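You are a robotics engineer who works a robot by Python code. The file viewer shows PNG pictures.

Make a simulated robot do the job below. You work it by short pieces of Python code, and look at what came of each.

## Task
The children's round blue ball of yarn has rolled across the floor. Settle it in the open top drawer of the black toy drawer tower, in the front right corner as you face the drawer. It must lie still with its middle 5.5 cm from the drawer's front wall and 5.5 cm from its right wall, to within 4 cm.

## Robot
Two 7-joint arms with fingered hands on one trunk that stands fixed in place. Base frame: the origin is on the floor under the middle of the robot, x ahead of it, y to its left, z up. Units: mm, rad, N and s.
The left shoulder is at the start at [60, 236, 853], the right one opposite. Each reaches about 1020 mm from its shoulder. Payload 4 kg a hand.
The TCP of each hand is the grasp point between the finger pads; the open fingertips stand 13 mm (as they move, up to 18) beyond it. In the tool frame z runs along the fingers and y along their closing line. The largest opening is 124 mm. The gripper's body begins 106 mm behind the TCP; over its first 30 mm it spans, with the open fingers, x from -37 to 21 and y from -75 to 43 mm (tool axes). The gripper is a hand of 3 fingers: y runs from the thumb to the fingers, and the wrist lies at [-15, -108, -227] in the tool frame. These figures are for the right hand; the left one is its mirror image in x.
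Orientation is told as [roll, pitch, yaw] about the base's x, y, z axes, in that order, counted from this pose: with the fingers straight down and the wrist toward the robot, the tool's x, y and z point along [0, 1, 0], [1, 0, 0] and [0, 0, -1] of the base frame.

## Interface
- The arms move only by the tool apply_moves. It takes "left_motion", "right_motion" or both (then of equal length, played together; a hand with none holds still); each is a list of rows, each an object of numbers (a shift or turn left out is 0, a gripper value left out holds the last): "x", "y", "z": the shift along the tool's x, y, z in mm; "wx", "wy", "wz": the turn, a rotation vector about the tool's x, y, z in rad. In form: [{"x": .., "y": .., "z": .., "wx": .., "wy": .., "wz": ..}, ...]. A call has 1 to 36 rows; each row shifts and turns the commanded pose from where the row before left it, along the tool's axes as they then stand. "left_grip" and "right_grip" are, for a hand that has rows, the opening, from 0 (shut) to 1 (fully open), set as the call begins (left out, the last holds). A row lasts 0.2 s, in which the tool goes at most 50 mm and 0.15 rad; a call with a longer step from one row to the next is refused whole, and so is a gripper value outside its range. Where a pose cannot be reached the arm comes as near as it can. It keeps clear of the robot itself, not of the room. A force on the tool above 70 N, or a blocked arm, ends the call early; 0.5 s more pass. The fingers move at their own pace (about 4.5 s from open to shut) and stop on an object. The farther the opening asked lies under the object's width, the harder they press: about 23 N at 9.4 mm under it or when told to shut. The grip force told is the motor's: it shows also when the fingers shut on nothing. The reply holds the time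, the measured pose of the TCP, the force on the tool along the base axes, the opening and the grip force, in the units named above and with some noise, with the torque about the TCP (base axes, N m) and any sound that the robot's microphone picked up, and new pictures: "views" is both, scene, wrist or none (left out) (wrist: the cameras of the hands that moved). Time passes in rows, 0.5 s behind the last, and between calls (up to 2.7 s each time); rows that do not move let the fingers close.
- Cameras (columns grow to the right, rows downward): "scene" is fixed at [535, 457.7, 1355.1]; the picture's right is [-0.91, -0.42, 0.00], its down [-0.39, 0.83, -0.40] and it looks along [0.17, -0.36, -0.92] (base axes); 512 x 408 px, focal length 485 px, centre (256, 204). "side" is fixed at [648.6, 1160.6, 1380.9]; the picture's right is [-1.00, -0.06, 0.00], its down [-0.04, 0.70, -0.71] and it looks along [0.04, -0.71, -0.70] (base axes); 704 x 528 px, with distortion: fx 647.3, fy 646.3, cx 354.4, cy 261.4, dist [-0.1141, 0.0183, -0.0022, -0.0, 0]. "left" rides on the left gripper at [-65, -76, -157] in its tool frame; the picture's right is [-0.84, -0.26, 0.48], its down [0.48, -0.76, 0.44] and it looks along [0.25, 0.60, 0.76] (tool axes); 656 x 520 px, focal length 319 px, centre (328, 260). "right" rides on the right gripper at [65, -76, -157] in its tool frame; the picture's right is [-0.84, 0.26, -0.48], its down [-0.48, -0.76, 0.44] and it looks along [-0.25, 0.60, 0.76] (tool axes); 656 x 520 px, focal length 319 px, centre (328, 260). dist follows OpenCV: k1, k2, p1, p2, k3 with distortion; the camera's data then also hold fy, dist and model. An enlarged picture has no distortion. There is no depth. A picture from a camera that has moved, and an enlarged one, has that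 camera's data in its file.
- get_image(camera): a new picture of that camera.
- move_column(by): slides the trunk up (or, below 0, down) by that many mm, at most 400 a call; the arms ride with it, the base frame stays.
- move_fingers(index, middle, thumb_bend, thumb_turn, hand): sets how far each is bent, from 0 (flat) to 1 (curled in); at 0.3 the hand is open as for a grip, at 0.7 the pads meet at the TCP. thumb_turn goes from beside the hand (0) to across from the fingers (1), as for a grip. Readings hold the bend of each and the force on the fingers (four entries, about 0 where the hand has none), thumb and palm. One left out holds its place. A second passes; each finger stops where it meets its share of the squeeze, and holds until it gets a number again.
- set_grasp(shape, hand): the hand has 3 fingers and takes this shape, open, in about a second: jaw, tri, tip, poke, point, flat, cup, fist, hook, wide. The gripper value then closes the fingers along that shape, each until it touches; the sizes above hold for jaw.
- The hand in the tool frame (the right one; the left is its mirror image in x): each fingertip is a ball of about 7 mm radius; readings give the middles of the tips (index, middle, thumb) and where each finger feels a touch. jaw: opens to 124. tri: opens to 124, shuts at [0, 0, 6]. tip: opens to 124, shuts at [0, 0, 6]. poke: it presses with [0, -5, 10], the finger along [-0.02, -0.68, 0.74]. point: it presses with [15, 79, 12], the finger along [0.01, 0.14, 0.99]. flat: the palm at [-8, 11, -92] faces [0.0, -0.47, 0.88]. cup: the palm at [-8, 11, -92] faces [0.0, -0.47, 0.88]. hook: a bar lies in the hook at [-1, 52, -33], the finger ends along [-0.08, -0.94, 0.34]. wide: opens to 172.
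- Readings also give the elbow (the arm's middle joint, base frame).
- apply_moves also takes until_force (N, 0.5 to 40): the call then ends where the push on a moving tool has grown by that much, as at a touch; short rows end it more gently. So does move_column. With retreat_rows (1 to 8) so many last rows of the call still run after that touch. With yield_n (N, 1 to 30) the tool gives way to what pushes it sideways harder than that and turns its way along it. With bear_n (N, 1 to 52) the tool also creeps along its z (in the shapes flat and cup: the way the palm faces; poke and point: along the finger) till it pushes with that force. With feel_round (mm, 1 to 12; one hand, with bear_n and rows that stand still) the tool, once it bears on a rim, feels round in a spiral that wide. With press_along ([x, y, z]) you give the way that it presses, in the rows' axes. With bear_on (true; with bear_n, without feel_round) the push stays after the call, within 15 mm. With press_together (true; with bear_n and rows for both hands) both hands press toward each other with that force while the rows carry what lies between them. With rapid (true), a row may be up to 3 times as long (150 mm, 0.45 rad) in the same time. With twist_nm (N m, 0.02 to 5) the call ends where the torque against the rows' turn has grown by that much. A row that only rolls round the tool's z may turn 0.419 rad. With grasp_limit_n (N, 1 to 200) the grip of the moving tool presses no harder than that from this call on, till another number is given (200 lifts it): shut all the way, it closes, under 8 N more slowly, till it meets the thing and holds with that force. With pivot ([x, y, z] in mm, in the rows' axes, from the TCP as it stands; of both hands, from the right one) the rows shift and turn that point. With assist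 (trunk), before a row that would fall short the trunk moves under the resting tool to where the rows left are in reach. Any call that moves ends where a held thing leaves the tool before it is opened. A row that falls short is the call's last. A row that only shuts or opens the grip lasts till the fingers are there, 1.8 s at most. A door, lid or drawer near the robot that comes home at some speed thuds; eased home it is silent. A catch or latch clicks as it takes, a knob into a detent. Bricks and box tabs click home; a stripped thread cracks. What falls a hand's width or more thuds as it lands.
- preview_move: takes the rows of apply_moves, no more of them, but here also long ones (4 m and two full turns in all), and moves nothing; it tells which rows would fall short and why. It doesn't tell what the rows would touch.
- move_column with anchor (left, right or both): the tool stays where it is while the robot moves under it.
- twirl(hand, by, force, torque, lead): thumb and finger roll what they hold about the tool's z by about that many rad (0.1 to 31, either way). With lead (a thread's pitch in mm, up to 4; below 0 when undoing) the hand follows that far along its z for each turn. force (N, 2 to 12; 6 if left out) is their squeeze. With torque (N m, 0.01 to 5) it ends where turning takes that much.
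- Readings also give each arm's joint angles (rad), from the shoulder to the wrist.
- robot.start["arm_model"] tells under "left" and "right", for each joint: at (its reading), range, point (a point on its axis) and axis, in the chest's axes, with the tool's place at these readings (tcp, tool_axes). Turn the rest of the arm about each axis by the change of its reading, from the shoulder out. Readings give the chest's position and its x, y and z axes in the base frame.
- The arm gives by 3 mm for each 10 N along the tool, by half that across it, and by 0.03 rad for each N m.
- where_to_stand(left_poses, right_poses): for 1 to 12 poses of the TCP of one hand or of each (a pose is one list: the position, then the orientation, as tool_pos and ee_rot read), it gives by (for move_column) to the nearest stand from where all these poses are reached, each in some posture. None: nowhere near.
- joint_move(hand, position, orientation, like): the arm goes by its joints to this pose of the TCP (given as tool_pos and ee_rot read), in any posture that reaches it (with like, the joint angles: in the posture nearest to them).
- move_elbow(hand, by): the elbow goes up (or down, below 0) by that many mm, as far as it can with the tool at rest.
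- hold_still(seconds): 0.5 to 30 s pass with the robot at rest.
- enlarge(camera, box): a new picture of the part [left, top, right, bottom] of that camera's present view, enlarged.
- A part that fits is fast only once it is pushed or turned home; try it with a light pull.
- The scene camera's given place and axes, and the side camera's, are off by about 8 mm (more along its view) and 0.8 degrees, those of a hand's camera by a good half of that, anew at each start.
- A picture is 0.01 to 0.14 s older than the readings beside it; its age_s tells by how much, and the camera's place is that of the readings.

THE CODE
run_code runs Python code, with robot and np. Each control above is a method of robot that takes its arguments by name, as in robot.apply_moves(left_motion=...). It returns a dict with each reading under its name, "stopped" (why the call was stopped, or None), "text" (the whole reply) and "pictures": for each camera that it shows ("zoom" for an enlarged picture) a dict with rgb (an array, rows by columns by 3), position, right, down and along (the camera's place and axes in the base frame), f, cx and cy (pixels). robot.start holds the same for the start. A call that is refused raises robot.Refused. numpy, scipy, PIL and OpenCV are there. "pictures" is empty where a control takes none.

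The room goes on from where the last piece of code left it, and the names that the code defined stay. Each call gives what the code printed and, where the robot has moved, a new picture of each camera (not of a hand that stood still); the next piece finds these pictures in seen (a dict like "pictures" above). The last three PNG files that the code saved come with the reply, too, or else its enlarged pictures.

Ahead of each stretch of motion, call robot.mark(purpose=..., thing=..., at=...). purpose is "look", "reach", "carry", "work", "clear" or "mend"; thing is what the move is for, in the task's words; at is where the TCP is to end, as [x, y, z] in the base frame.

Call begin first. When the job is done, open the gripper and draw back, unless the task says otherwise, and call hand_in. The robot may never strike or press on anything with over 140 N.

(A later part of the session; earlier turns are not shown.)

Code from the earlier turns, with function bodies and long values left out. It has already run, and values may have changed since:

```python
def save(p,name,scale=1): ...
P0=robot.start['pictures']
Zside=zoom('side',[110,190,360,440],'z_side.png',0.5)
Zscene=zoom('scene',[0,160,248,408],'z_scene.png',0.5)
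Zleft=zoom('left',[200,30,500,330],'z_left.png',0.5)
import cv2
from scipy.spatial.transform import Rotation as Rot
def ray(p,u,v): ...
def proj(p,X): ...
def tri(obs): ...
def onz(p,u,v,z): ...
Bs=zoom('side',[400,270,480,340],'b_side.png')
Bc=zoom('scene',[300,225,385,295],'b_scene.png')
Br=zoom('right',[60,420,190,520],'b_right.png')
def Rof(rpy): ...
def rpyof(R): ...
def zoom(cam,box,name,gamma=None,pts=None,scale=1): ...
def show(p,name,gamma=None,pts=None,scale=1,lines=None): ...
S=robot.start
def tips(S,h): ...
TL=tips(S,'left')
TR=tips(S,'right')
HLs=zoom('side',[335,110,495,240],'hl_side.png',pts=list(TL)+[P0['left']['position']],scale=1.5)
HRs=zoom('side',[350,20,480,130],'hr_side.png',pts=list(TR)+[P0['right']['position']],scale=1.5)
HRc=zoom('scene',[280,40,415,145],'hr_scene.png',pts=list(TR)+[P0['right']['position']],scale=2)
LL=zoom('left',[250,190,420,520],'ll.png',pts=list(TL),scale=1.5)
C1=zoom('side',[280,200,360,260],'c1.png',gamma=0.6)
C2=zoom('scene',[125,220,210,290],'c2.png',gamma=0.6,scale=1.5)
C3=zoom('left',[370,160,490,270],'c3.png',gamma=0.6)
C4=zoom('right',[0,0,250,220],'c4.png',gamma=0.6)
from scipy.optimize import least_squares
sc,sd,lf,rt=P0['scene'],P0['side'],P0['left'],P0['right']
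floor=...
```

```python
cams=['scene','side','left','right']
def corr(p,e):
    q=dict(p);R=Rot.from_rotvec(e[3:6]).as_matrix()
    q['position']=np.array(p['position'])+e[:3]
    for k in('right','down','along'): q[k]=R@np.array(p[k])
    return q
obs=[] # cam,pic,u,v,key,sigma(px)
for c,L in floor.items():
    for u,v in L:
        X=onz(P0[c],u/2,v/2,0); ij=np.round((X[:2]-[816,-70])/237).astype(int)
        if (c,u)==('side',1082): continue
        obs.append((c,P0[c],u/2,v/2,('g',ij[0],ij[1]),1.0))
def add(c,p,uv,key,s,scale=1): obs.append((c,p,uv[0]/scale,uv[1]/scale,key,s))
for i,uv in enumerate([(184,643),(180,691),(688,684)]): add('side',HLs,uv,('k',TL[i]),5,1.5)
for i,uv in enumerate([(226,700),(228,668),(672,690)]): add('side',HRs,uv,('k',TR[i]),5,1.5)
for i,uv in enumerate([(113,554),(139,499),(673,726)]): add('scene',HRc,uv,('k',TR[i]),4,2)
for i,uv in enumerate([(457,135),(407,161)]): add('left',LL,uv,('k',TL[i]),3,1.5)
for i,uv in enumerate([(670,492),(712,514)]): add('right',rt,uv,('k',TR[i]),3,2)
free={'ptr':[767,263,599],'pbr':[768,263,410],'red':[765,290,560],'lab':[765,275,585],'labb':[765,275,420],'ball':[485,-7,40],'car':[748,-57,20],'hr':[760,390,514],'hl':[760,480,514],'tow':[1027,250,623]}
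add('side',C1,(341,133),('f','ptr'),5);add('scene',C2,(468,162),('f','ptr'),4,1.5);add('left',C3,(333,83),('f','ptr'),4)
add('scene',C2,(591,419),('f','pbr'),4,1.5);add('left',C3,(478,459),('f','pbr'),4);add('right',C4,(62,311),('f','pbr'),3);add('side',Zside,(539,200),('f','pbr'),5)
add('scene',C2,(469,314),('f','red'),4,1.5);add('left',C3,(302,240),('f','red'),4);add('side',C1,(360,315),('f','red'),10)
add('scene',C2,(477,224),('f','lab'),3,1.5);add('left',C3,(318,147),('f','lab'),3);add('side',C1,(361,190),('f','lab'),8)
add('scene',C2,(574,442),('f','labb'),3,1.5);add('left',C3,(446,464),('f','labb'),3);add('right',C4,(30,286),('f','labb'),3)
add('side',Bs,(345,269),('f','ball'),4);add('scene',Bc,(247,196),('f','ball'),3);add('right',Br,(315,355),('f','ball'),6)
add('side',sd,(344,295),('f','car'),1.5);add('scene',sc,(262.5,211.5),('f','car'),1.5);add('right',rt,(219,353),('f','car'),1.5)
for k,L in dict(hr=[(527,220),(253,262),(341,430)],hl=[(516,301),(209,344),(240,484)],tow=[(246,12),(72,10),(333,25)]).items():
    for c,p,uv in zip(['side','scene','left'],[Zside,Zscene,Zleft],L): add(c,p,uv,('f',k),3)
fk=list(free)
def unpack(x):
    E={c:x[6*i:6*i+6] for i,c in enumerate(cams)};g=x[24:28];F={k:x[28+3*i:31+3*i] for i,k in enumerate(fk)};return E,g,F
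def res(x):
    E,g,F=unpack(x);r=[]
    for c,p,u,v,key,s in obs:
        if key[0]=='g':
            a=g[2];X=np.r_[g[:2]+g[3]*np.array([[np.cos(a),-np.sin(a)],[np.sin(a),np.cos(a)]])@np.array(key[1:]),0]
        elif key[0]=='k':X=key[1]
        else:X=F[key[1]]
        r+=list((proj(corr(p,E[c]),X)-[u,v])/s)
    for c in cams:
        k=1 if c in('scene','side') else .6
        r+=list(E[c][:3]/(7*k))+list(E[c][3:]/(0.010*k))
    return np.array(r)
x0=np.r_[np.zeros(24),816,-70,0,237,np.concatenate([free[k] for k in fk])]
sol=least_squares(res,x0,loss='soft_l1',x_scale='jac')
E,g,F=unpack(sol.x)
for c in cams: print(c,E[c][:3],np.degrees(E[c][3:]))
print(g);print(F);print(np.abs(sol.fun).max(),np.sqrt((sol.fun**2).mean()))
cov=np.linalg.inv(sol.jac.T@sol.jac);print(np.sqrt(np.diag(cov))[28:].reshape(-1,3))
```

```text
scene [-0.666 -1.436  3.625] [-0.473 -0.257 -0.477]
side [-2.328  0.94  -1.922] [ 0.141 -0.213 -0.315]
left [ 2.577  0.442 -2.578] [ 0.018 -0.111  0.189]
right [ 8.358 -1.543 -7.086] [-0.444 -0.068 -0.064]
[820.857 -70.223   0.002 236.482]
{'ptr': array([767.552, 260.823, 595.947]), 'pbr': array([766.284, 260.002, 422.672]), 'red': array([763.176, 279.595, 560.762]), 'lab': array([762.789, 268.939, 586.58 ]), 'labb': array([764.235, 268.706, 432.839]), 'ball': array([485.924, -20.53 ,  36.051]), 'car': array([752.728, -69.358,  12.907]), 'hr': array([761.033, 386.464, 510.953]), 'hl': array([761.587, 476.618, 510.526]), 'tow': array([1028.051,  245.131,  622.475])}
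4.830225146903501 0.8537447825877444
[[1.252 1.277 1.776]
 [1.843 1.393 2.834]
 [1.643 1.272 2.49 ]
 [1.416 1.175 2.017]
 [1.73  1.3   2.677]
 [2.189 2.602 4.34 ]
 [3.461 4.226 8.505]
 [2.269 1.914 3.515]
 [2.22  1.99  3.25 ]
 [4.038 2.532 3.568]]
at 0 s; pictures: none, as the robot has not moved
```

```python
cC1=corr(C1,E['side']);cC2=corr(C2,E['scene']);cC3=corr(C3,E['left']);cC4=corr(C4,E['right'])
cZs=corr(Zside,E['side']);cZc=corr(Zscene,E['scene']);cZl=corr(Zleft,E['left'])
csd=corr(sd,E['side']);csc=corr(sc,E['scene'])
for z in(580,584,588,592):
    print(z,'side outer',onz(cC1,290,225,z),'inner',onz(cC1,292,243,z),'scene',onz(cC2,400/1.5,198/1.5,z),onz(cC2,400/1.5,224/1.5,z),'left',onz(cC3,280,92,z),onz(cC3,255,105,z))
print('right wall back',onz(cZs,250,65,586),'left wall',onz(cZs,140,351,586),onz(cZs,476,366,586),'panel left',onz(cZs,486,365,596))
def ony(p,u,v,y):
    o,d=ray(p,u,v);return o+d*(y-o[1])/d[1]
print('bottom of right wall outside',ony(cC4,70,280,268),ony(cC4,395,80,268))
print('bottom of left wall outside',ony(cZs,490,477,594),ony(cZs,185,463,594))
print('floor/right wall',ony(cC2,335/1.5,348/1.5,273),ony(cC2,10/1.5,203/1.5,273),ony(cZs,490,181,273),ony(cZs,260,174,273))
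# robot base
print('base',tri([(csd,1071/2,552/2),(csc,860/2,597/2)]),tri([(csd,1097/2,414/2),(csc,975/2,429/2)]))
print([onz(csd,u/2,v/2,240) for u,v in[(1028,480),(1036,560),(1140,668)]],[onz(csd,u/2,v/2,80) for u,v in[(1008,555),(1022,655)]])
# ball size
cb=F['ball']
for p,w,h in((corr(Bs,E['side']),269,244),(corr(Bc,E['scene']),201,199)):
    d=(cb-p['position'])@p['along'];print(w*d/p['f'],h*d/p['f'])
```

```text
580 side outer [777.915 272.717 580.   ] inner [776.902 278.38  580.   ] scene [780.965 268.801 580.   ] [778.427 273.486 580.   ] left [787.43  267.988 580.   ] [787.935 273.871 580.   ]
584 side outer [777.256 277.166 584.   ] inner [776.248 282.801 584.   ] scene [779.698 269.764 584.   ] [777.173 274.425 584.   ] left [783.795 268.532 584.   ] [784.292 274.325 584.   ]
588 side outer [776.596 281.616 588.   ] inner [775.594 287.223 588.   ] scene [778.432 270.727 588.   ] [775.919 275.364 588.   ] left [780.159 269.075 588.   ] [780.649 274.779 588.   ]
592 side outer [775.937 286.066 592.   ] inner [774.94  291.644 592.   ] scene [777.165 271.69  592.   ] [774.665 276.303 592.   ] left [776.524 269.618 592.   ] [777.006 275.234 592.   ]
right wall back [1020.989  278.795  586.   ] left wall [1023.53  597.73  586.  ] [774.602 597.459 586.   ] panel left [765.904 603.306 596.   ]
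bottom of right wall outside [781.953 268.    424.663] [1046.65   268.     426.177]
bottom of left wall outside [774.918 594.    428.377] [1027.609  594.     426.809]
floor/right wall [821.023 273.    441.849] [905.889 273.    440.467] [812.312 273.    439.424] [1041.525  273.     436.459]
base (array([274.906,  63.827, 255.018]), array([0.044, 0.044])) (array([ 204.704, -194.259,  259.399]), array([0.691, 0.691]))
[array([308.16 , -78.486, 240.   ]), array([314.995,  64.978, 240.   ]), array([215.511, 229.047, 240.   ])] [array([306.728, -96.747,  80.   ]), array([306.922,  83.079,  80.   ])]
99.49670355020598 90.24979801580022
97.98664493670722 97.01165344479968
at 0 s; pictures: none, as the robot has not moved
```

```python
from scipy.spatial.transform import Slerp
from math import comb
def bez(C,n=400):
    C=np.array(C,float);k=len(C)-1;t=np.linspace(0,1,n)[:,None]
    return sum(comb(k,i)*t**i*(1-t)**(k-i)*C[i] for i in range(k+1))
def plan(curve,Ra,Rb,vmax=44,ramp=3,rot=(0,1),rampout=None):
    s=np.r_[0,np.cumsum(np.linalg.norm(np.diff(curve,axis=0),axis=1))];L=s[-1]
    ro=ramp if rampout is None else rampout
    for n in range(1,60):
        w=np.array([min(1,(i+1)/(ramp+1),(n-i)/(ro+1)) for i in range(n)])
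        if L*w.max()/w.sum()<=vmax: break
    u=np.cumsum(w)/w.sum();sl=Slerp([0,1],Rot.from_matrix([Ra,Rb]));out=[]
    for a in u:
        b=np.clip((a-rot[0])/(rot[1]-rot[0]),0,1);b=b*b*(3-2*b)
        out.append((np.array([np.interp(a*L,s,curve[:,j]) for j in range(3)]),sl(b).as_matrix()))
    return out
def rows(p,R,poses):
    o=[]
    for q,Q in poses:
        d=R.T@(q-p);w=Rot.from_matrix(R.T@Q).as_rotvec()
        o.append(dict(zip(['x','y','z','wx','wy','wz'],map(float,np.r_[d,w]))));p,R=q,Q
    return o
def pose(r): return np.array(r['left_tool_pos'],float),Rof(r['left_ee_rot'])
tilt=np.radians(8)
Rg=Rof([0,tilt,0]);Rp=Rof([0,tilt,np.radians(45)])
print('wrist offs',Rg@[15,-108,-227],Rp@[15,-108,-227],'cam',Rp@[-65,-76,-157],'thumb',Rp@[0,-77,2],'fing',Rg@[0,69,5])
p0,Rs=pose(S)
hover=np.array([483,-21,150.])
cv=bez([p0,[560,270,480],[483,-21,330],hover])
ps=plan(cv,Rs,Rg)
print(len(ps));print(np.array([q for q,_ in ps]).round())
print(robot.preview_move(left_motion=rows(p0,Rs,ps+[(np.array([482,-21,33.]),Rg),(np.array([483,-21,150.]),Rg),(np.array([560,200,450.]),Rg),(np.array([680,320,680.]),Rp),(np.array([842,340,680.]),Rp),(np.array([842,340,570.]),Rp),(np.array([842,340,460.]),Rp)]))['text'])
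print(robot.where_to_stand(left_poses=[[482,-21,33,0,tilt,0],[842,340,460,0,tilt,0.785],[842,340,680,0,tilt,0.785]])['text'])
```

```text
wrist offs [-75.357  15.    239.822] [-63.892 -42.679 239.822] cam [  8.195 -83.729 166.049] thumb [-54.114 -54.114   8.736] fing [ 67.633   0.    -14.554]
19
[[618. 364. 678.]
 [612. 354. 659.]
 [604. 338. 633.]
 [593. 314. 599.]
 [582. 288. 566.]
 [571. 260. 535.]
 [561. 232. 504.]
 [551. 203. 474.]
 [541. 173. 444.]
 [531. 143. 415.]
 [522. 114. 385.]
 [513.  85. 354.]
 [505.  57. 322.]
 [497.  31. 288.]
 [491.   8. 252.]
 [486.  -9. 213.]
 [484. -18. 182.]
 [483. -21. 161.]
 [483. -21. 150.]]
left hand would fall short: row 20 (row 20: joint 2 at its end (1 is at the shoulder); short by 35.0 mm and 0.0 rad; another posture of the arm reaches the last pose; with assist the robot looks for a place from which the rows are in reach)
left fingertips at the last pose, as now bent (base frame): [[895.0, 381.0, 448.0], [883.0, 393.0, 447.0], [793.0, 290.0, 469.0]]
by: None
at 0 s; pictures: scene, side
```

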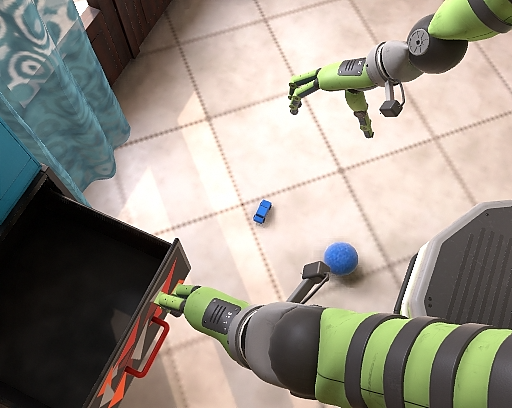

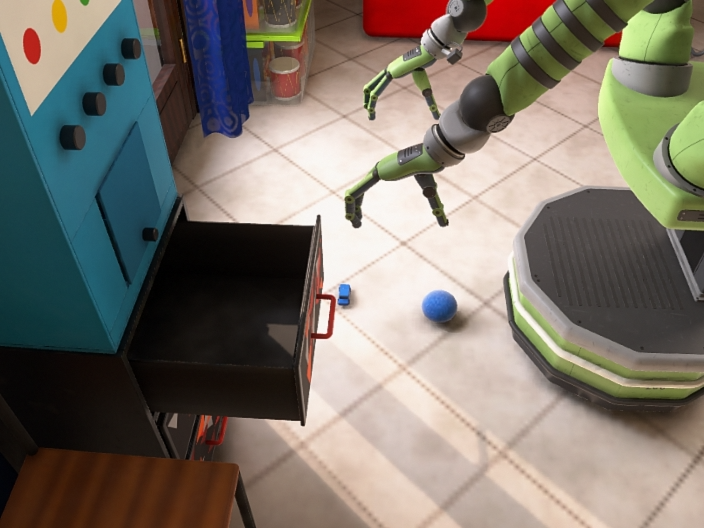

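```python
for P in ([[482,-21,33,0,tilt,0]],[[482,-21,33,0,0,0]],[[482,-21,33,0,tilt,-0.5]],[[482,-21,33,0,0,-0.5]],[[482,-21,60,0,tilt,0]],[[842,340,460,0,tilt,0.785]],[[842,340,680,0,tilt,0.785]],[[842,340,460,0,0,0.785]]):
    print(P,robot.where_to_stand(left_poses=P)['text'])
AM=S['arm_model']['left']
def fk(q,AM=AM,chest=np.array(S['chest position']),CA=np.array(S['chest axes']).T):
    R=np.eye(3);t=np.zeros(3);pts=[]
    for i in range(7):
        p=np.array(AM['point'][i]);pts.append(R@p+t)
        Ri=Rot.from_rotvec(np.array(AM['axis'][i])*(q[i]-AM['at'][i])).as_matrix()
        t=R@(p-Ri@p)+t;R=R@Ri
    return chest+CA@(R@AM['tcp']+t),CA@R@np.array(AM['tool_axes']).T,chest+np.array(pts)@CA.T
print(fk(S['left_joint angles']))
rg=np.array(AM['range'])
def ik(p,R,q0,dz=0):
    def f(q):
        a,B,_=fk(q);return np.r_[(a+[0,0,dz]-p),300*Rot.from_matrix(B@R.T).as_rotvec(),3*(q-q0)]
    s=least_squares(f,np.clip(q0,rg[:,0]+.031,rg[:,1]-.031),bounds=(rg[:,0]+.03,rg[:,1]-.03));return s.x,np.linalg.norm(s.fun[:6])
for dz in(0,-80,-130,-180):
  for yaw in(0,-.5):
    q=np.array(S['left_joint angles']);Rr=Rof([0,tilt,yaw])
    for p,R in ps[3::3]+[(np.array([482,-21,33.]),Rr)]:
        q,e=ik(p,R,q,dz)
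    print(dz,yaw,q,round(e,1),fk(q)[2][3]+[0,0,dz])
```

```text
[[482, -21, 33, 0, np.float64(0.13962634015954636), 0]] by: -200.0
[[482, -21, 33, 0, 0, 0]] by: -200.0
[[482, -21, 33, 0, np.float64(0.13962634015954636), -0.5]] by: -200.0
[[482, -21, 33, 0, 0, -0.5]] by: -200.0
[[482, -21, 60, 0, np.float64(0.13962634015954636), 0]] by: -100.0
[[842, 340, 460, 0, np.float64(0.13962634015954636), 0.785]] by: -100.0
[[842, 340, 680, 0, np.float64(0.13962634015954636), 0.785]] by: 0.0
[[842, 340, 460, 0, 0, 0.785]] by: -100.0
(array([617.074, 366.971, 690.318]), array([[ 0.   ,  1.   , -0.001],
       [ 1.   , -0.   , -0.001],
       [-0.001, -0.001, -1.   ]]), array([[  59.262,  176.155,  693.319],
       [  59.301,  235.201,  854.966],
       [ 105.485,  271.802,  958.605],
       [ 247.899,  363.718, 1182.929],
       [ 351.077,  378.918, 1113.674],
       [ 509.738,  382.258,  917.151],
       [ 551.802,  382.158,  861.173]]))
0 0 [-0.057  2.029 -0.001  1.18   0.541 -0.626 -0.561] 43.1 [397.869 144.574 663.119]
0 -0.5 [ 0.021  2.029 -0.001  1.147  0.136 -0.467 -0.733] 33.5 [398.34  169.585 653.988]
-80 0 [-0.415  1.972 -0.236  1.315  0.641 -0.544 -0.166] 0.0 [384.356  44.674 641.946]
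-80 -0.5 [-0.304  1.936 -0.227  1.329  0.086 -0.506 -0.235] 0.0 [403.256  81.634 641.68 ]
-130 0 [-0.563  1.872 -0.313  1.487  0.578 -0.513  0.053] 0.0 [377.603   7.387 644.679]
-130 -0.5 [-0.435  1.832 -0.294  1.5    0.032 -0.539 -0.047] 0.0 [403.592  48.864 644.972]
-180 0 [-0.732  1.798 -0.416  1.634  0.448 -0.458  0.345] 0.0 [351.966 -34.711 640.871]
-180 -0.5 [-0.6    1.754 -0.395  1.646 -0.068 -0.56   0.216] 0.0 [385.138   6.072 643.45 ]
at 0 s; pictures: scene, side
```

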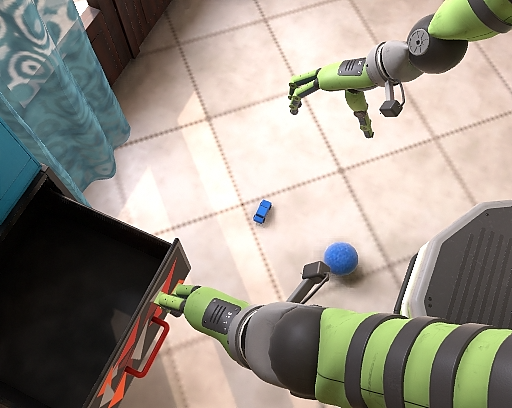

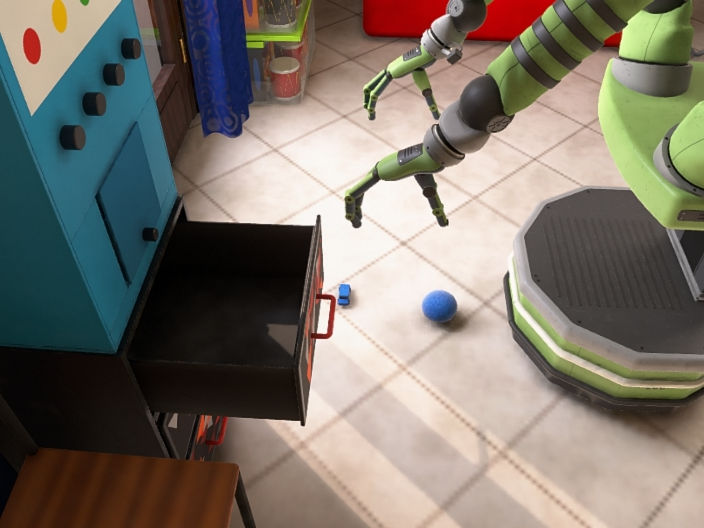

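```python
def segd(a,b,c,d):
    t=np.linspace(0,1,25)[:,None];A=a+(b-a)*t;B=c+(d-c)*t
    return np.linalg.norm(A[:,None]-B[None],axis=2).min()
def caps(q,h,dz):
    p,R,J=fk(q,S['arm_model'][h]);o=np.array([0,0,dz]);p=p+o;J=J+o;m=1 if h=='right' else -1
    T=lambda v:p+R@np.array([m*v[0],v[1],v[2]])
    return {'upper':(J[1],J[3],70),'fore':(J[3],J[5],60),'wrist':(J[5],T([-15,-50,-150]),50),'palm':(T([-10,-50,-150]),T([0,35,-85]),30),'fing':(T([0,35,-85]),T([0,80,-10]),25),'thumb':(T([0,-25,-100]),T([0,-69,2]),16),'cam':(T([0,-76,-180]),T([68,-82,-165]),20)}
def clear(q,dz):
    A=caps(q,'left',dz);B=caps(np.array(S['right_joint angles']),'right',dz)
    return min((round(segd(a[0],a[1],b[0],b[1])-a[2]-b[2]),ka,kb) for ka,a in A.items() for kb,b in B.items())
for dz in(-80,-110):
 for yaw in(0,-0.4):
  Rr=Rof([0,tilt,yaw]);pa=p0+[0,0,dz]
  ps=plan(bez([pa,[560,290,380],[483,-21,290],hover]),Rs,Rr)
  q=np.array(S['left_joint angles']);print(dz,yaw)
  for i,(p,R) in enumerate(ps+[(np.array([482,-21,90.]),Rr),(np.array([482,-21,33.]),Rr)]):
    q,e=ik(p,R,q,dz)
    if i%2==0 or i>len(ps)-2:print(p.round(),q.round(2),round(e,1),(fk(q)[2][3]+[0,0,dz]).round(),clear(q,dz))
```

```text
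-80 0
[618. 365. 598.] [-0.    0.42 -0.31  2.02  0.04  0.01 -0.39] 0.0 [ 256.  365. 1097.] (241, 'cam', 'cam')
[605. 344. 552.] [ 0.01  0.49 -0.29  2.08  0.04 -0.12 -0.38] 0.0 [ 280.  363. 1082.] (215, 'cam', 'cam')
[583. 297. 485.] [-0.02  0.63 -0.28  2.16  0.09 -0.32 -0.36] 0.0 [ 325.  343. 1053.] (178, 'cam', 'cam')
[561. 241. 427.] [-0.08  0.8  -0.26  2.19  0.17 -0.47 -0.33] 0.0 [ 370.  306. 1016.] (156, 'cam', 'cam')
[540. 180. 374.] [-0.16  0.97 -0.23  2.18  0.28 -0.58 -0.3 ] 0.0 [405. 256. 973.] (127, 'fore', 'cam')
[520. 115. 323.] [-0.25  1.14 -0.19  2.12  0.4  -0.65 -0.27] 0.0 [427. 198. 927.] (85, 'fore', 'cam')
[502.  52. 271.] [-0.33  1.32 -0.14  2.    0.53 -0.67 -0.26] 0.0 [434. 140. 875.] (50, 'fore', 'cam')
[488.  -3. 209.] [-0.39  1.51 -0.11  1.84  0.63 -0.68 -0.27] 0.0 [430.  91. 813.] (33, 'fore', 'cam')
[483. -20. 160.] [-0.39  1.64 -0.11  1.7   0.65 -0.67 -0.28] 0.0 [425.  74. 765.] (27, 'upper', 'fore')
[483. -21. 150.] [-0.39  1.66 -0.11  1.68  0.65 -0.67 -0.28] 0.0 [424.  73. 754.] (27, 'upper', 'fore')
[482. -21.  90.] [-0.35  1.81 -0.12  1.51  0.63 -0.65 -0.29] 0.0 [415.  72. 695.] (34, 'upper', 'cam')
[482. -21.  33.] [-0.32  1.95 -0.15  1.32  0.64 -0.6  -0.31] 0.0 [398.  73. 638.] (68, 'upper', 'cam')
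-80 -0.4
[618. 365. 598.] [-0.    0.42 -0.31  2.02  0.04  0.01 -0.39] 0.0 [ 256.  365. 1097.] (241, 'cam', 'cam')
[605. 344. 552.] [ 0.03  0.49 -0.27  2.08  0.03 -0.12 -0.38] 0.0 [ 280.  365. 1082.] (216, 'cam', 'cam')
[583. 297. 485.] [ 0.02  0.63 -0.24  2.16  0.03 -0.3  -0.37] 0.0 [ 323.  353. 1051.] (182, 'cam', 'cam')
[561. 241. 427.] [-0.02  0.78 -0.22  2.19  0.06 -0.44 -0.37] 0.0 [ 367.  325. 1014.] (165, 'cam', 'cam')
[540. 180. 374.] [-0.09  0.95 -0.19  2.17  0.1  -0.54 -0.38] 0.0 [404. 282. 971.] (142, 'fore', 'cam')
[520. 115. 323.] [-0.17  1.12 -0.16  2.11  0.16 -0.6  -0.39] 0.0 [430. 229. 925.] (103, 'fore', 'cam')
[502.  52. 271.] [-0.25  1.29 -0.13  2.01  0.22 -0.62 -0.4 ] 0.0 [441. 173. 874.] (65, 'fore', 'cam')
[488.  -3. 209.] [-0.31  1.48 -0.11  1.85  0.28 -0.62 -0.41] 0.0 [441. 123. 812.] (40, 'fore', 'cam')
[483. -20. 160.] [-0.31  1.61 -0.1   1.72  0.29 -0.61 -0.42] 0.0 [437. 106. 764.] (37, 'fore', 'cam')
[483. -21. 150.] [-0.3   1.64 -0.11  1.69  0.28 -0.61 -0.42] 0.0 [437. 105. 753.] (39, 'fore', 'cam')
[482. -21.  90.] [-0.26  1.78 -0.12  1.52  0.26 -0.59 -0.42] 0.0 [428. 105. 694.] (41, 'upper', 'cam')
[482. -21.  33.] [-0.22  1.93 -0.13  1.33  0.24 -0.54 -0.42] 0.0 [411. 106. 637.] (73, 'upper', 'cam')
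-110 0
[617. 365. 567.] [-0.01  0.42 -0.32  2.02  0.04  0.01 -0.39] 0.0 [ 256.  365. 1068.] (241, 'cam', 'cam')
[602. 339. 522.] [-0.    0.49 -0.3   2.09  0.05 -0.13 -0.38] 0.0 [ 280.  359. 1054.] (211, 'cam', 'cam')
[578. 286. 458.] [-0.06  0.63 -0.3   2.18  0.11 -0.32 -0.35] 0.0 [ 325.  333. 1027.] (167, 'cam', 'cam')
[555. 224. 402.] [-0.14  0.79 -0.28  2.22  0.22 -0.48 -0.32] 0.0 [368. 289. 993.] (140, 'cam', 'cam')
[533. 157. 351.] [-0.24  0.97 -0.24  2.2   0.34 -0.58 -0.28] 0.0 [401. 233. 952.] (108, 'fore', 'cam')
[513.  89. 301.] [-0.33  1.15 -0.19  2.12  0.47 -0.63 -0.26] 0.0 [420. 170. 905.] (67, 'fore', 'cam')
[495.  25. 244.] [-0.41  1.33 -0.15  1.99  0.59 -0.65 -0.25] 0.0 [424. 110. 850.] (41, 'fore', 'cam')
[484. -16. 182.] [-0.44  1.51 -0.12  1.83  0.66 -0.65 -0.25] 0.0 [422.  73. 787.] (25, 'upper', 'fore')
[483. -21. 150.] [-0.43  1.59 -0.12  1.75  0.65 -0.65 -0.25] 0.0 [422.  67. 756.] (21, 'upper', 'fore')
[482. -21.  90.] [-0.39  1.74 -0.14  1.6   0.63 -0.65 -0.25] 0.0 [418.  65. 696.] (29, 'upper', 'cam')
[482. -21.  33.] [-0.36  1.88 -0.15  1.42  0.63 -0.62 -0.26] 0.0 [405.  66. 639.] (47, 'upper', 'cam')
-110 -0.4
[617. 365. 567.] [-0.01  0.42 -0.32  2.02  0.04  0.01 -0.39] 0.0 [ 256.  365. 1068.] (241, 'cam', 'cam')
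[602. 339. 522.] [ 0.01  0.49 -0.28  2.09  0.04 -0.13 -0.38] 0.0 [ 279.  362. 1053.] (211, 'cam', 'cam')
[578. 286. 458.] [-0.01  0.62 -0.25  2.17  0.05 -0.31 -0.37] 0.0 [ 322.  344. 1025.] (172, 'cam', 'cam')
[555. 224. 402.] [-0.07  0.78 -0.23  2.21  0.09 -0.44 -0.37] 0.0 [366. 310. 990.] (150, 'cam', 'cam')
[533. 157. 351.] [-0.15  0.95 -0.2   2.19  0.14 -0.54 -0.38] 0.0 [402. 262. 949.] (123, 'fore', 'cam')
[513.  89. 301.] [-0.24  1.12 -0.16  2.12  0.2  -0.58 -0.38] 0.0 [425. 204. 903.] (83, 'fore', 'cam')
[495.  25. 244.] [-0.32  1.31 -0.13  2.    0.26 -0.6  -0.39] 0.0 [435. 146. 848.] (49, 'fore', 'cam')
[484. -16. 182.] [-0.35  1.49 -0.11  1.84  0.3  -0.6  -0.39] 0.0 [436. 108. 786.] (35, 'fore', 'cam')
[483. -21. 150.] [-0.34  1.57 -0.11  1.77  0.29 -0.61 -0.39] 0.0 [436. 102. 754.] (35, 'fore', 'cam')
[482. -21.  90.] [-0.3   1.71 -0.12  1.61  0.26 -0.6  -0.39] 0.0 [432. 101. 694.] (35, 'upper', 'cam')
[482. -21.  33.] [-0.26  1.85 -0.13  1.44  0.24 -0.57 -0.4 ] 0.0 [420. 101. 638.] (51, 'upper', 'cam')
at 0 s; pictures: none, as the robot has not moved
```

```python
robot.mark(purpose='reach',thing='blue ball of yarn',at=[482,-21,33])
r=robot.move_column(by=-120)
print(r['text'])
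p1,R1=pose(r)
ps=plan(bez([p1,[560,290,380],[483,-21,290],hover]),R1,Rg)
pr=np.array(r['right_tool_pos']);Rr=Rof(r['right_ee_rot'])
n=len(ps)
def sm(b): b=np.clip(b,0,1);return b*b*(3-2*b)
psr=[(pr+np.array([-15,-140,0])*sm((i+1)/10),Rr) for i in range(n)]
ext=[(np.array([482,-21,33.]),Rg),(np.array([483,-21,150.]),Rg),(np.array([560,200,450.]),Rg),(np.array([680,320,670.]),Rp),(np.array([842,340,670.]),Rp),(np.array([842,340,570.]),Rp),(np.array([842,340,460.]),Rp)]
print(n,robot.preview_move(left_motion=rows(p1,R1,ps+ext),right_motion=rows(pr,Rr,psr+[psr[-1]]*len(ext)))['text'])
```

```text
clock: 1.9
left_tool_pos: [620.3, 368.0, 568.1]
left_ee_rot: [-0.002, 0.003, 0.001]
left_wrist_force: [0.3, 0.1, 0.9]
left_torque: [0.0, 0.01, 0.01]
left_gripper_width: 123.5
left_grasp_force: 0.0
left_shape: jaw
left_bend: [0.3, 0.3, 0.3, 0.98]
left_finger forces: [0.0, 0.0, 0.0, 0.0, 0.1, 0.1]
left_fingertips: [[-8.7, 69.3, 4.9], [9.5, 68.9, 5.1], [-0.4, -68.8, 2.3]]
left_joint angles: [-0.028, 0.396, -0.335, 2.011, 0.065, 0.042, -0.419]
left_elbow: [248.2, 365.8, 1061.8]
right_tool_pos: [611.2, -46.4, 504.4]
right_ee_rot: [-0.001, 0.002, -0.001]
right_wrist_force: [0.6, -0.3, -0.2]
right_torque: [0.0, -0.01, 0.02]
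right_gripper_width: 123.6
right_grasp_force: 0.1
right_shape: jaw
right_bend: [0.3, 0.3, 0.3, 0.98]
right_finger forces: [0.0, 0.0, 0.0, 0.1, 0.1, 0.0]
right_fingertips: [[7.9, 69.1, 5.7], [-8.6, 69.4, 4.4], [-0.2, -69.0, 1.7]]
right_joint angles: [-0.712, 0.787, -0.435, 2.023, 1.176, -0.262, -0.871]
right_elbow: [302.7, -145.5, 1038.9]
trunk travel left (down, up): [-96.0, 494.0]
chest position: [2.0, 1.1, 732.7]
chest axes: [[1.0, 0.0, -0.0021], [0.0, 1.0, -0.0009], [0.0021, 0.0009, 1.0]]
17 every row is in reach
left fingertips at the last pose, as now bent (base frame): [[895.0, 382.0, 447.0], [883.0, 394.0, 447.0], [793.0, 291.0, 469.0]]
right fingertips at the last pose, as now bent (base frame): [[665.0, -178.0, 500.0], [665.0, -195.0, 500.0], [527.0, -186.0, 503.0]]
at 2 s; pictures: scene, right, left, side
```

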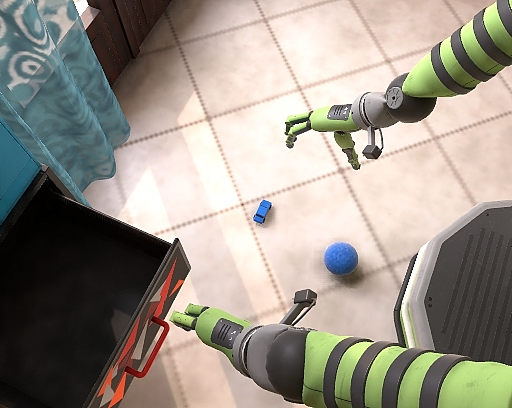

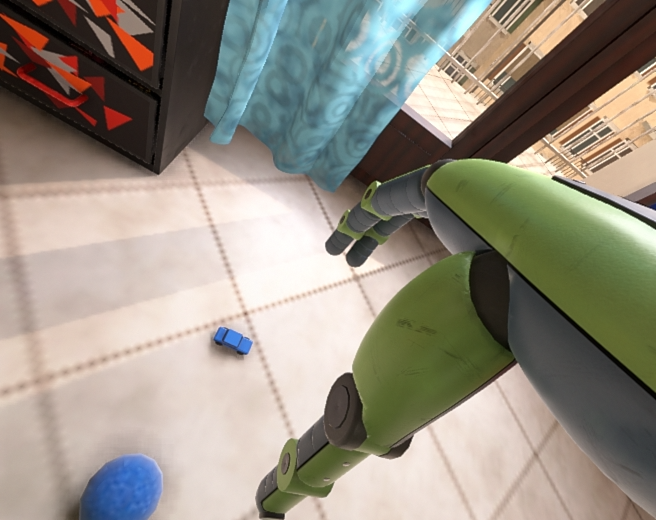

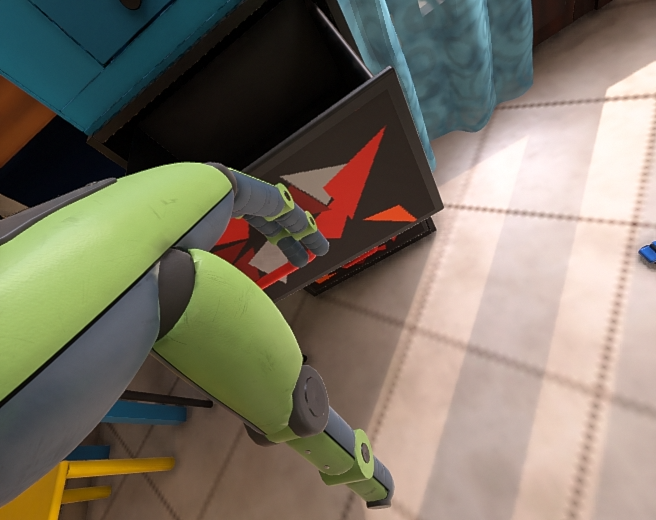

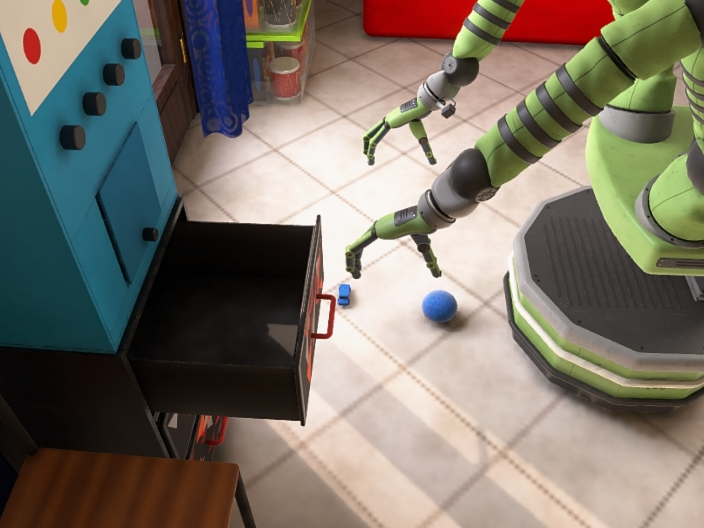

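```python
P1=dict(seen)
C5=robot.enlarge(camera='left',box=[290,50,470,240])['pictures']['zoom']
robot.mark(purpose='reach',thing='blue ball of yarn',at=[482,-21,33])
r=robot.apply_moves(left_motion=rows(p1,R1,ps),right_motion=rows(pr,Rr,psr))
print(r['text'])
show(C5,'c5.png',0.6)
```

```text
clock: 6.6
left_tool_pos: [483.6, -18.0, 149.5]
left_ee_rot: [0.002, 0.135, 0.005]
left_wrist_force: [0.8, 0.6, -0.1]
left_torque: [0.01, 0.01, -0.02]
left_gripper_width: 123.4
left_grasp_force: 0.1
left_shape: jaw
left_bend: [0.3, 0.3, 0.3, 0.98]
left_finger forces: [0.1, 0.0, 0.0, 0.0, 0.1, 0.1]
left_fingertips: [[-8.7, 69.3, 4.9], [9.5, 68.9, 5.1], [-0.4, -68.8, 2.3]]
left_joint angles: [-0.452, 1.564, -0.134, 1.787, 0.653, -0.658, -0.229]
left_elbow: [419.3, 64.0, 756.5]
right_tool_pos: [595.9, -185.4, 505.3]
right_ee_rot: [0.0, 0.002, -0.001]
right_wrist_force: [0.1, -0.3, 1.0]
right_torque: [-0.02, 0.0, 0.01]
right_gripper_width: 123.6
right_grasp_force: 0.0
right_shape: jaw
right_bend: [0.3, 0.3, 0.3, 0.98]
right_finger forces: [0.0, 0.0, 0.0, 0.0, 0.0, 0.0]
right_fingertips: [[7.9, 69.1, 5.7], [-8.6, 69.4, 4.4], [-0.2, -69.0, 1.7]]
right_joint angles: [-0.34, 0.588, -0.311, 2.173, 0.712, -0.295, -0.735]
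right_elbow: [299.8, -271.8, 1049.5]
left joints allow a turn about the tool's z of: [4.014, -5.411]
right joints allow a turn about the tool's z of: [5.934, -4.014]
trunk travel left (down, up): [-96.0, 494.0]
chest position: [2.2, -0.3, 731.2]
chest axes: [[1.0, 0.0, -0.0023], [0.0, 1.0, 0.0007], [0.0023, -0.0007, 1.0]]
at 7 s; pictures: scene, right, left, side, c5.png
```

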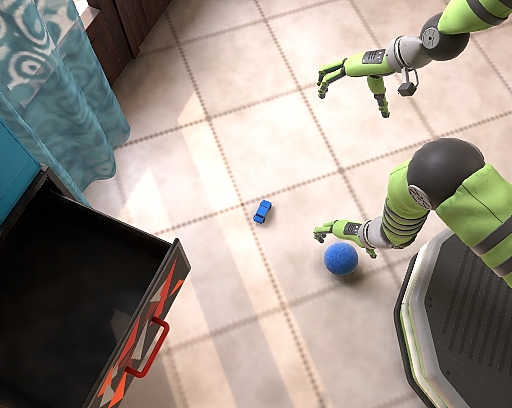

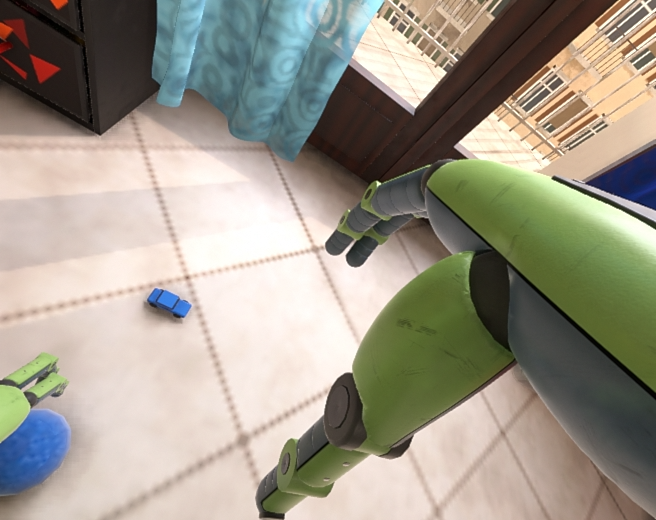

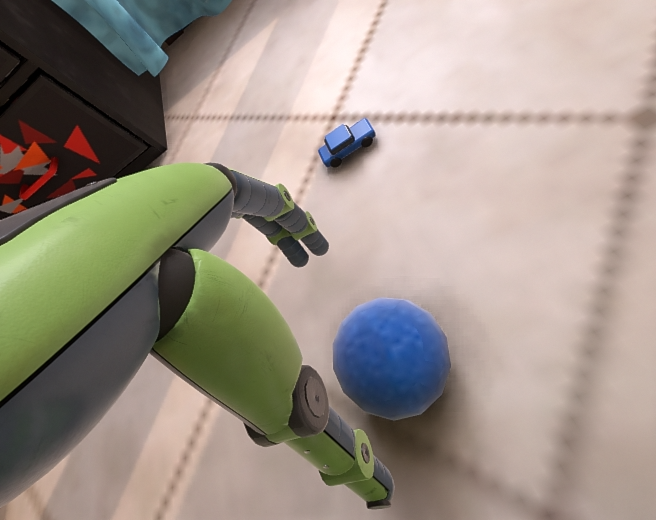

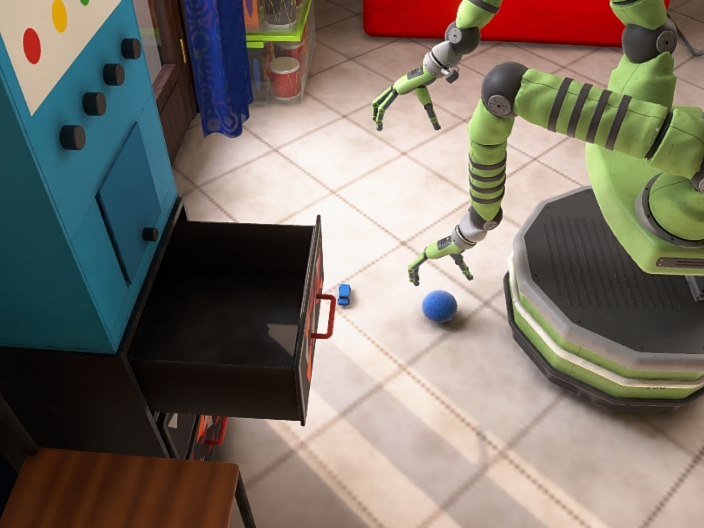

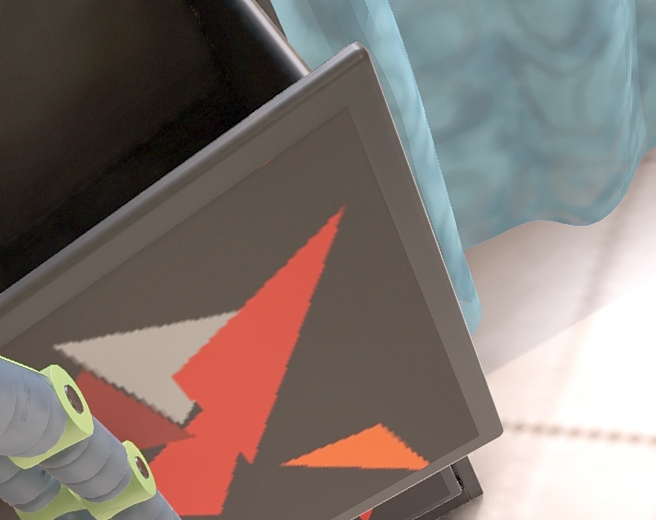

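```python
P2=dict(seen);r2=r
def outline(p,seed):
    a=np.asarray(p['rgb']).astype(int);m=((a[...,2]-a[...,0])>18).astype(np.uint8)
    m=cv2.morphologyEx(m,cv2.MORPH_OPEN,np.ones((3,3)))
    n,l=cv2.connectedComponents(m);m=(l==l[seed[1],seed[0]]).astype(np.uint8)
    c=max(cv2.findContours(m,cv2.RETR_EXTERNAL,cv2.CHAIN_APPROX_NONE)[0],key=len)[:,0]
    return c[::max(1,len(c)//60)]
def ellres(p,c,C,a,h):
    D=np.array([1/a,1/a,1/h]);o=[]
    for u,v in c:
        O,d=ray(p,u,v);O=(O-C)*D;d=d*D;d/=np.linalg.norm(d);o.append((np.linalg.norm(O-d*(O@d))-1)*a)
    return np.array(o)
oL=outline(P2['left'],(392,358));oS=outline(Bs,(345,269))
for nm,pl in(('raw',P2['left']),('corr',corr(P2['left'],E['left']))):
    s=least_squares(lambda x:ellres(pl,oL,np.array([x[0],x[1],40]),x[2],40),[486,-20,49],loss='soft_l1');print(nm,s.x,s.fun.std())
s=least_squares(lambda x:ellres(corr(Bs,E['side']),oS,np.array([x[0],x[1],x[3]]),x[2],x[3]),[486,-20,49,40],loss='soft_l1');print('side',s.x,s.fun.std())
T2=tips(r2,'left')
A=robot.enlarge(camera='side',box=[385,230,495,330])['pictures']['zoom'];show(corr(A,E['side']),'a.png',pts=list(T2)+[[486,-21,40]])
B=robot.enlarge(camera='scene',box=[295,205,395,285])['pictures']['zoom'];show(corr(B,E['scene']),'b.png',pts=list(T2)+[[486,-21,40]],scale=1.5)
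print(onz(corr(P2['left'],E['left']),645,117,0),onz(corr(P2['left'],E['left']),334,117,0),onz(P2['left'],645,117,0),onz(P2['left'],334,117,0))
print(P2['left']['position'])
```

```text
raw [483.793 -18.683  47.532] 0.7514585708034652
corr [486.2   -18.581  47.091] 0.7397580311394536
side [488.088 -18.702  47.054  40.005] 0.586641055470932
[ 585.245 -304.115    0.   ] [819.737 -70.314   0.   ] [ 582.455 -306.809    0.   ] [818.821 -72.066   0.   ]
[430.2 -84.3 317.4]
at 7 s; pictures: a.png, b.png
```

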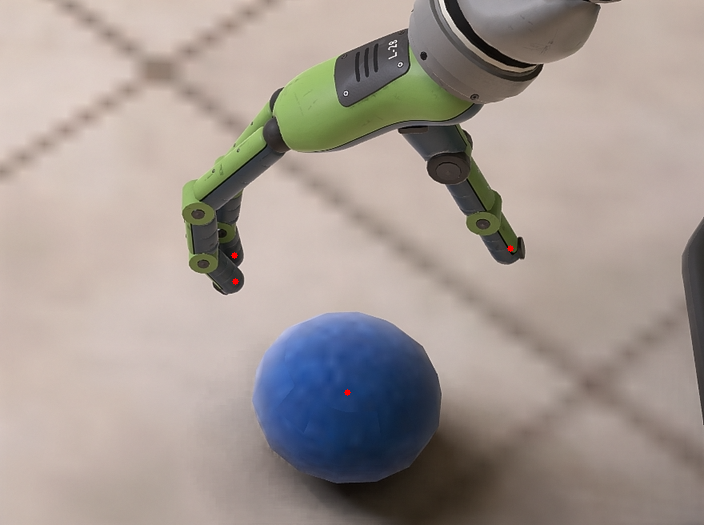

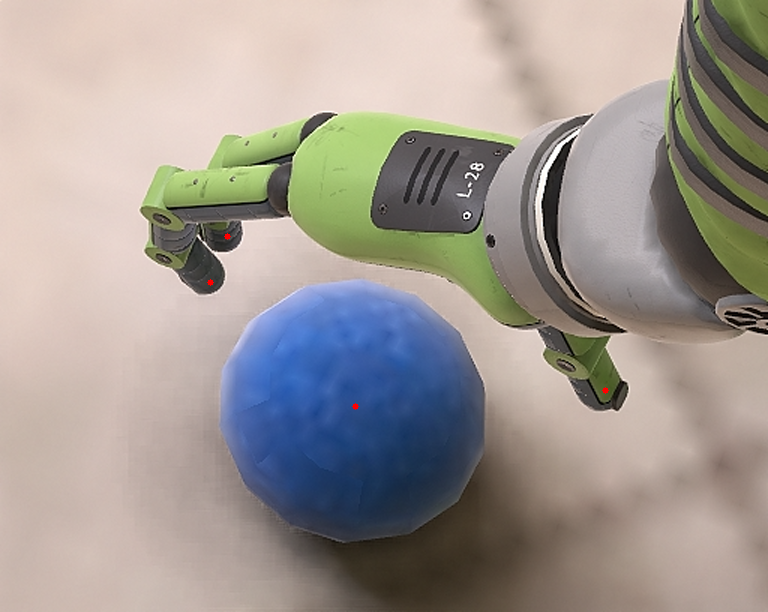

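```python
robot.mark(purpose='reach',thing='blue ball of yarn',at=[484,-19,39])
pc=hover.copy()
pg=np.array([483.5,-21.3,39.5])
ps=plan(bez([pc,pg]),Rg,Rg,vmax=28,ramp=1,rampout=3)
r=robot.apply_moves(left_motion=rows(pc,Rg,ps))
def brief(r):
    print('stopped',r['stopped'])
    print('\n'.join(l for l in r['text'].split('\n') if not l.startswith(('right','chest axes'))))
brief(r)
if r['stopped'] is None and np.linalg.norm(r['left_wrist_force'])<4 and max(r['left_finger forces'])<1 and abs(r['left_tool_pos'][1]+18.7)<3.5:
    r=robot.apply_moves(left_motion=[{}],left_grip=0.0,grasp_limit_n=10)
    brief(r)
```

```text
stopped None
clock: 8.4
left_tool_pos: [483.9, -18.0, 38.3]
left_ee_rot: [0.002, 0.135, 0.005]
left_wrist_force: [-0.2, 0.2, 0.2]
left_torque: [0.01, 0.02, 0.01]
left_gripper_width: 123.4
left_grasp_force: 0.2
left_shape: jaw
left_bend: [0.3, 0.3, 0.3, 0.98]
left_finger forces: [0.1, 0.1, 0.0, 0.0, 0.0, 0.0]
left_fingertips: [[-8.7, 69.3, 4.9], [9.5, 68.9, 5.1], [-0.4, -68.8, 2.3]]
left_joint angles: [-0.384, 1.834, -0.162, 1.484, 0.627, -0.628, -0.23]
left_elbow: [407.3, 62.2, 647.6]
left joints allow a turn about the tool's z of: [1.047, -1.571]
trunk travel left (down, up): [-96.0, 494.0]
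chest position: [2.2, -0.3, 731.2]
stopped None
clock: 10.5
left_tool_pos: [483.8, -18.0, 38.5]
left_ee_rot: [0.002, 0.137, 0.005]
left_wrist_force: [-0.7, -0.3, 1.4]
left_mean force: [-0.4, 0.03, 0.87]
left_torque: [0.01, 0.03, -0.01]
left_gripper_width: 87.6
left_grasp_force: 9.8
left_shape: jaw
left_bend: [0.43, 0.45, 0.39, 0.99]
left_finger forces: [5.4, 2.7, 0.0, 0.1, 9.9, 0.1]
left_fingertips: [[-8.1, 48.7, 4.8], [9.2, 46.8, 5.0], [0.4, -54.4, 7.3]]
left_touch: [[-6.2, 44.7, 4.3], [8.0, 40.3, 4.2], [-0.4, -38.6, -18.2]]
left_joint angles: [-0.384, 1.834, -0.162, 1.485, 0.628, -0.625, -0.23]
left_elbow: [407.3, 62.2, 647.6]
left joints allow a turn about the tool's z of: [1.047, -1.571]
trunk travel left (down, up): [-96.0, 494.0]
chest position: [2.1, -0.3, 731.2]
at 11 s; pictures: scene, left, side
```

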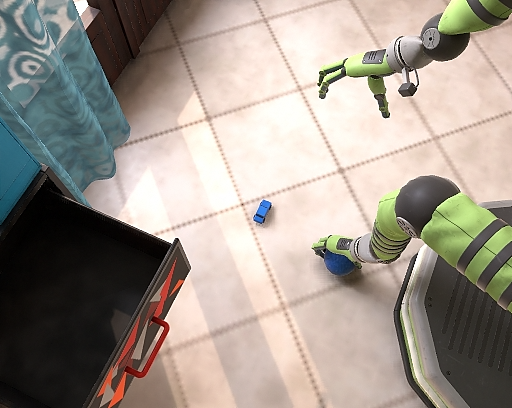

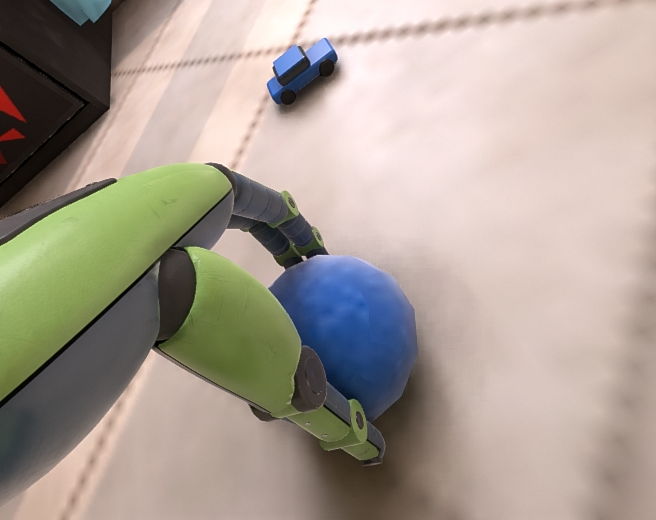

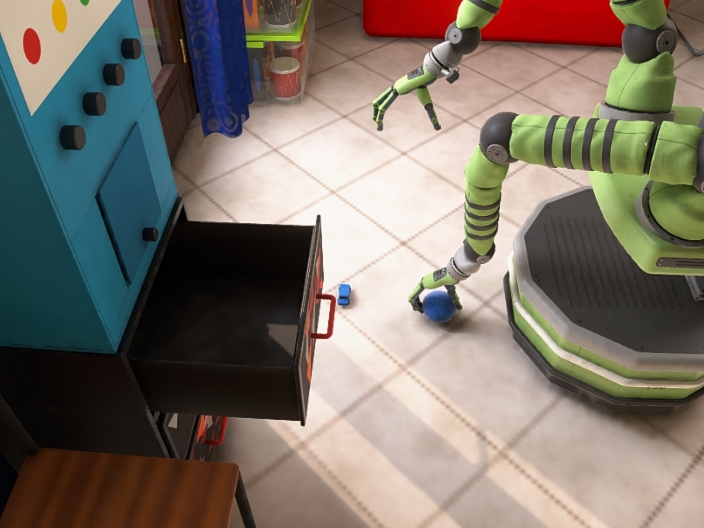

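```python
P3=dict(seen);r3=r
zoom('side',[395,255,495,335],'a.png')
zoom('scene',[295,215,395,295],'b.png',scale=1.5)
p3,R3=pose(r3)
above=np.array([841,339,665.])
cv=bez([p3,[484,-18,380],[540,230,780],[730,339,730],above])
psC=plan(cv,R3,Rp,vmax=44,ramp=4,rampout=3,rot=(0.15,0.95))
def boxd(X,lo,hi): return np.linalg.norm(np.maximum(0,np.maximum(np.array(lo)-X,X-np.array(hi))))
q=np.array(r3['left_joint angles'])
for p,R in psC:
    q,e=ik(p,R,q,-123)
    d=min(boxd(p+R@np.array(v),[728,258,420],[1030,606,598])-rad for v,rad in(([0,0,0],48),([0,60,-10],25),([0,-55,5],12)))
    print(p.round(),round(d),q.round(2),round(e,1))
print(len(psC),robot.preview_move(left_motion=rows(p3,R3,psC+[(np.array([841,339,560.]),Rp),(np.array([841,339,460.]),Rp)]))['text'])
```

```text
[484. -18.  47.] 472 [-0.39  1.81 -0.16  1.51  0.63 -0.63 -0.23] 0.0
[484. -17.  64.] 459 [-0.4   1.77 -0.16  1.56  0.63 -0.63 -0.22] 0.0
[484. -16.  90.] 440 [-0.41  1.7  -0.15  1.64  0.63 -0.64 -0.22] 0.0
[485. -13. 124.] 414 [-0.43  1.62 -0.15  1.73  0.63 -0.65 -0.22] 0.0
[487.  -6. 167.] 382 [-0.45  1.51 -0.15  1.83  0.63 -0.65 -0.22] 0.0
[490.   2. 209.] 350 [-0.46  1.41 -0.15  1.93  0.64 -0.63 -0.23] 0.0
[493.  12. 251.] 319 [-0.48  1.3  -0.17  2.01  0.67 -0.6  -0.24] 0.0
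[497.  24. 292.] 288 [-0.51  1.19 -0.19  2.07  0.71 -0.56 -0.26] 0.0
[502.  37. 333.] 260 [-0.55  1.09 -0.23  2.13  0.77 -0.51 -0.29] 0.0
[509.  52. 373.] 233 [-0.6   0.99 -0.29  2.17  0.86 -0.44 -0.34] 0.0
[516.  68. 412.] 210 [-0.68  0.9  -0.39  2.19  0.98 -0.36 -0.42] 0.0
[525.  86. 451.] 189 [-0.8   0.85 -0.55  2.2   1.15 -0.24 -0.54] 0.1
[535. 105. 488.] 166 [-0.79  0.74 -0.55  2.19  1.54 -0.27 -0.95] 0.2
[546. 125. 524.] 142 [-0.7   0.63 -0.47  2.17  1.79 -0.38 -1.23] 0.1
[560. 147. 559.] 117 [-0.63  0.54 -0.42  2.12  1.95 -0.47 -1.41] 0.0
[576. 170. 592.] 90 [-0.58  0.48 -0.39  2.06  2.07 -0.56 -1.55] 0.0
[594. 194. 622.] 67 [-0.53  0.44 -0.37  1.99  2.16 -0.64 -1.65] 0.0
[616. 219. 650.] 57 [-0.49  0.43 -0.35  1.89  2.24 -0.71 -1.75] 0.0
[642. 244. 673.] 61 [-0.43  0.44 -0.34  1.78  2.31 -0.77 -1.83] 0.0
[672. 270. 690.] 60 [-0.37  0.47 -0.33  1.65  2.37 -0.83 -1.92] 0.0
[706. 294. 700.] 56 [-0.31  0.54 -0.31  1.49  2.43 -0.88 -2.  ] 0.0
[744. 315. 701.] 55 [-0.24  0.63 -0.29  1.32  2.48 -0.92 -2.07] 0.0
[783. 330. 692.] 46 [-0.17  0.74 -0.26  1.13  2.52 -0.97 -2.14] 0.0
[813. 337. 680.] 34 [-0.13  0.83 -0.24  0.97  2.55 -1.01 -2.19] 0.0
[832. 339. 670.] 24 [-0.1   0.91 -0.23  0.85  2.57 -1.04 -2.22] 0.0
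[841. 339. 665.] 19 [-0.09  0.95 -0.22  0.78  2.57 -1.06 -2.24] 0.0
26 every row is in reach
left fingertips at the last pose, as now bent (base frame): [[882.0, 363.0, 449.0], [869.0, 374.0, 449.0], [804.0, 297.0, 461.0]]
at 11 s; pictures: scene, side, a.png, b.png
```

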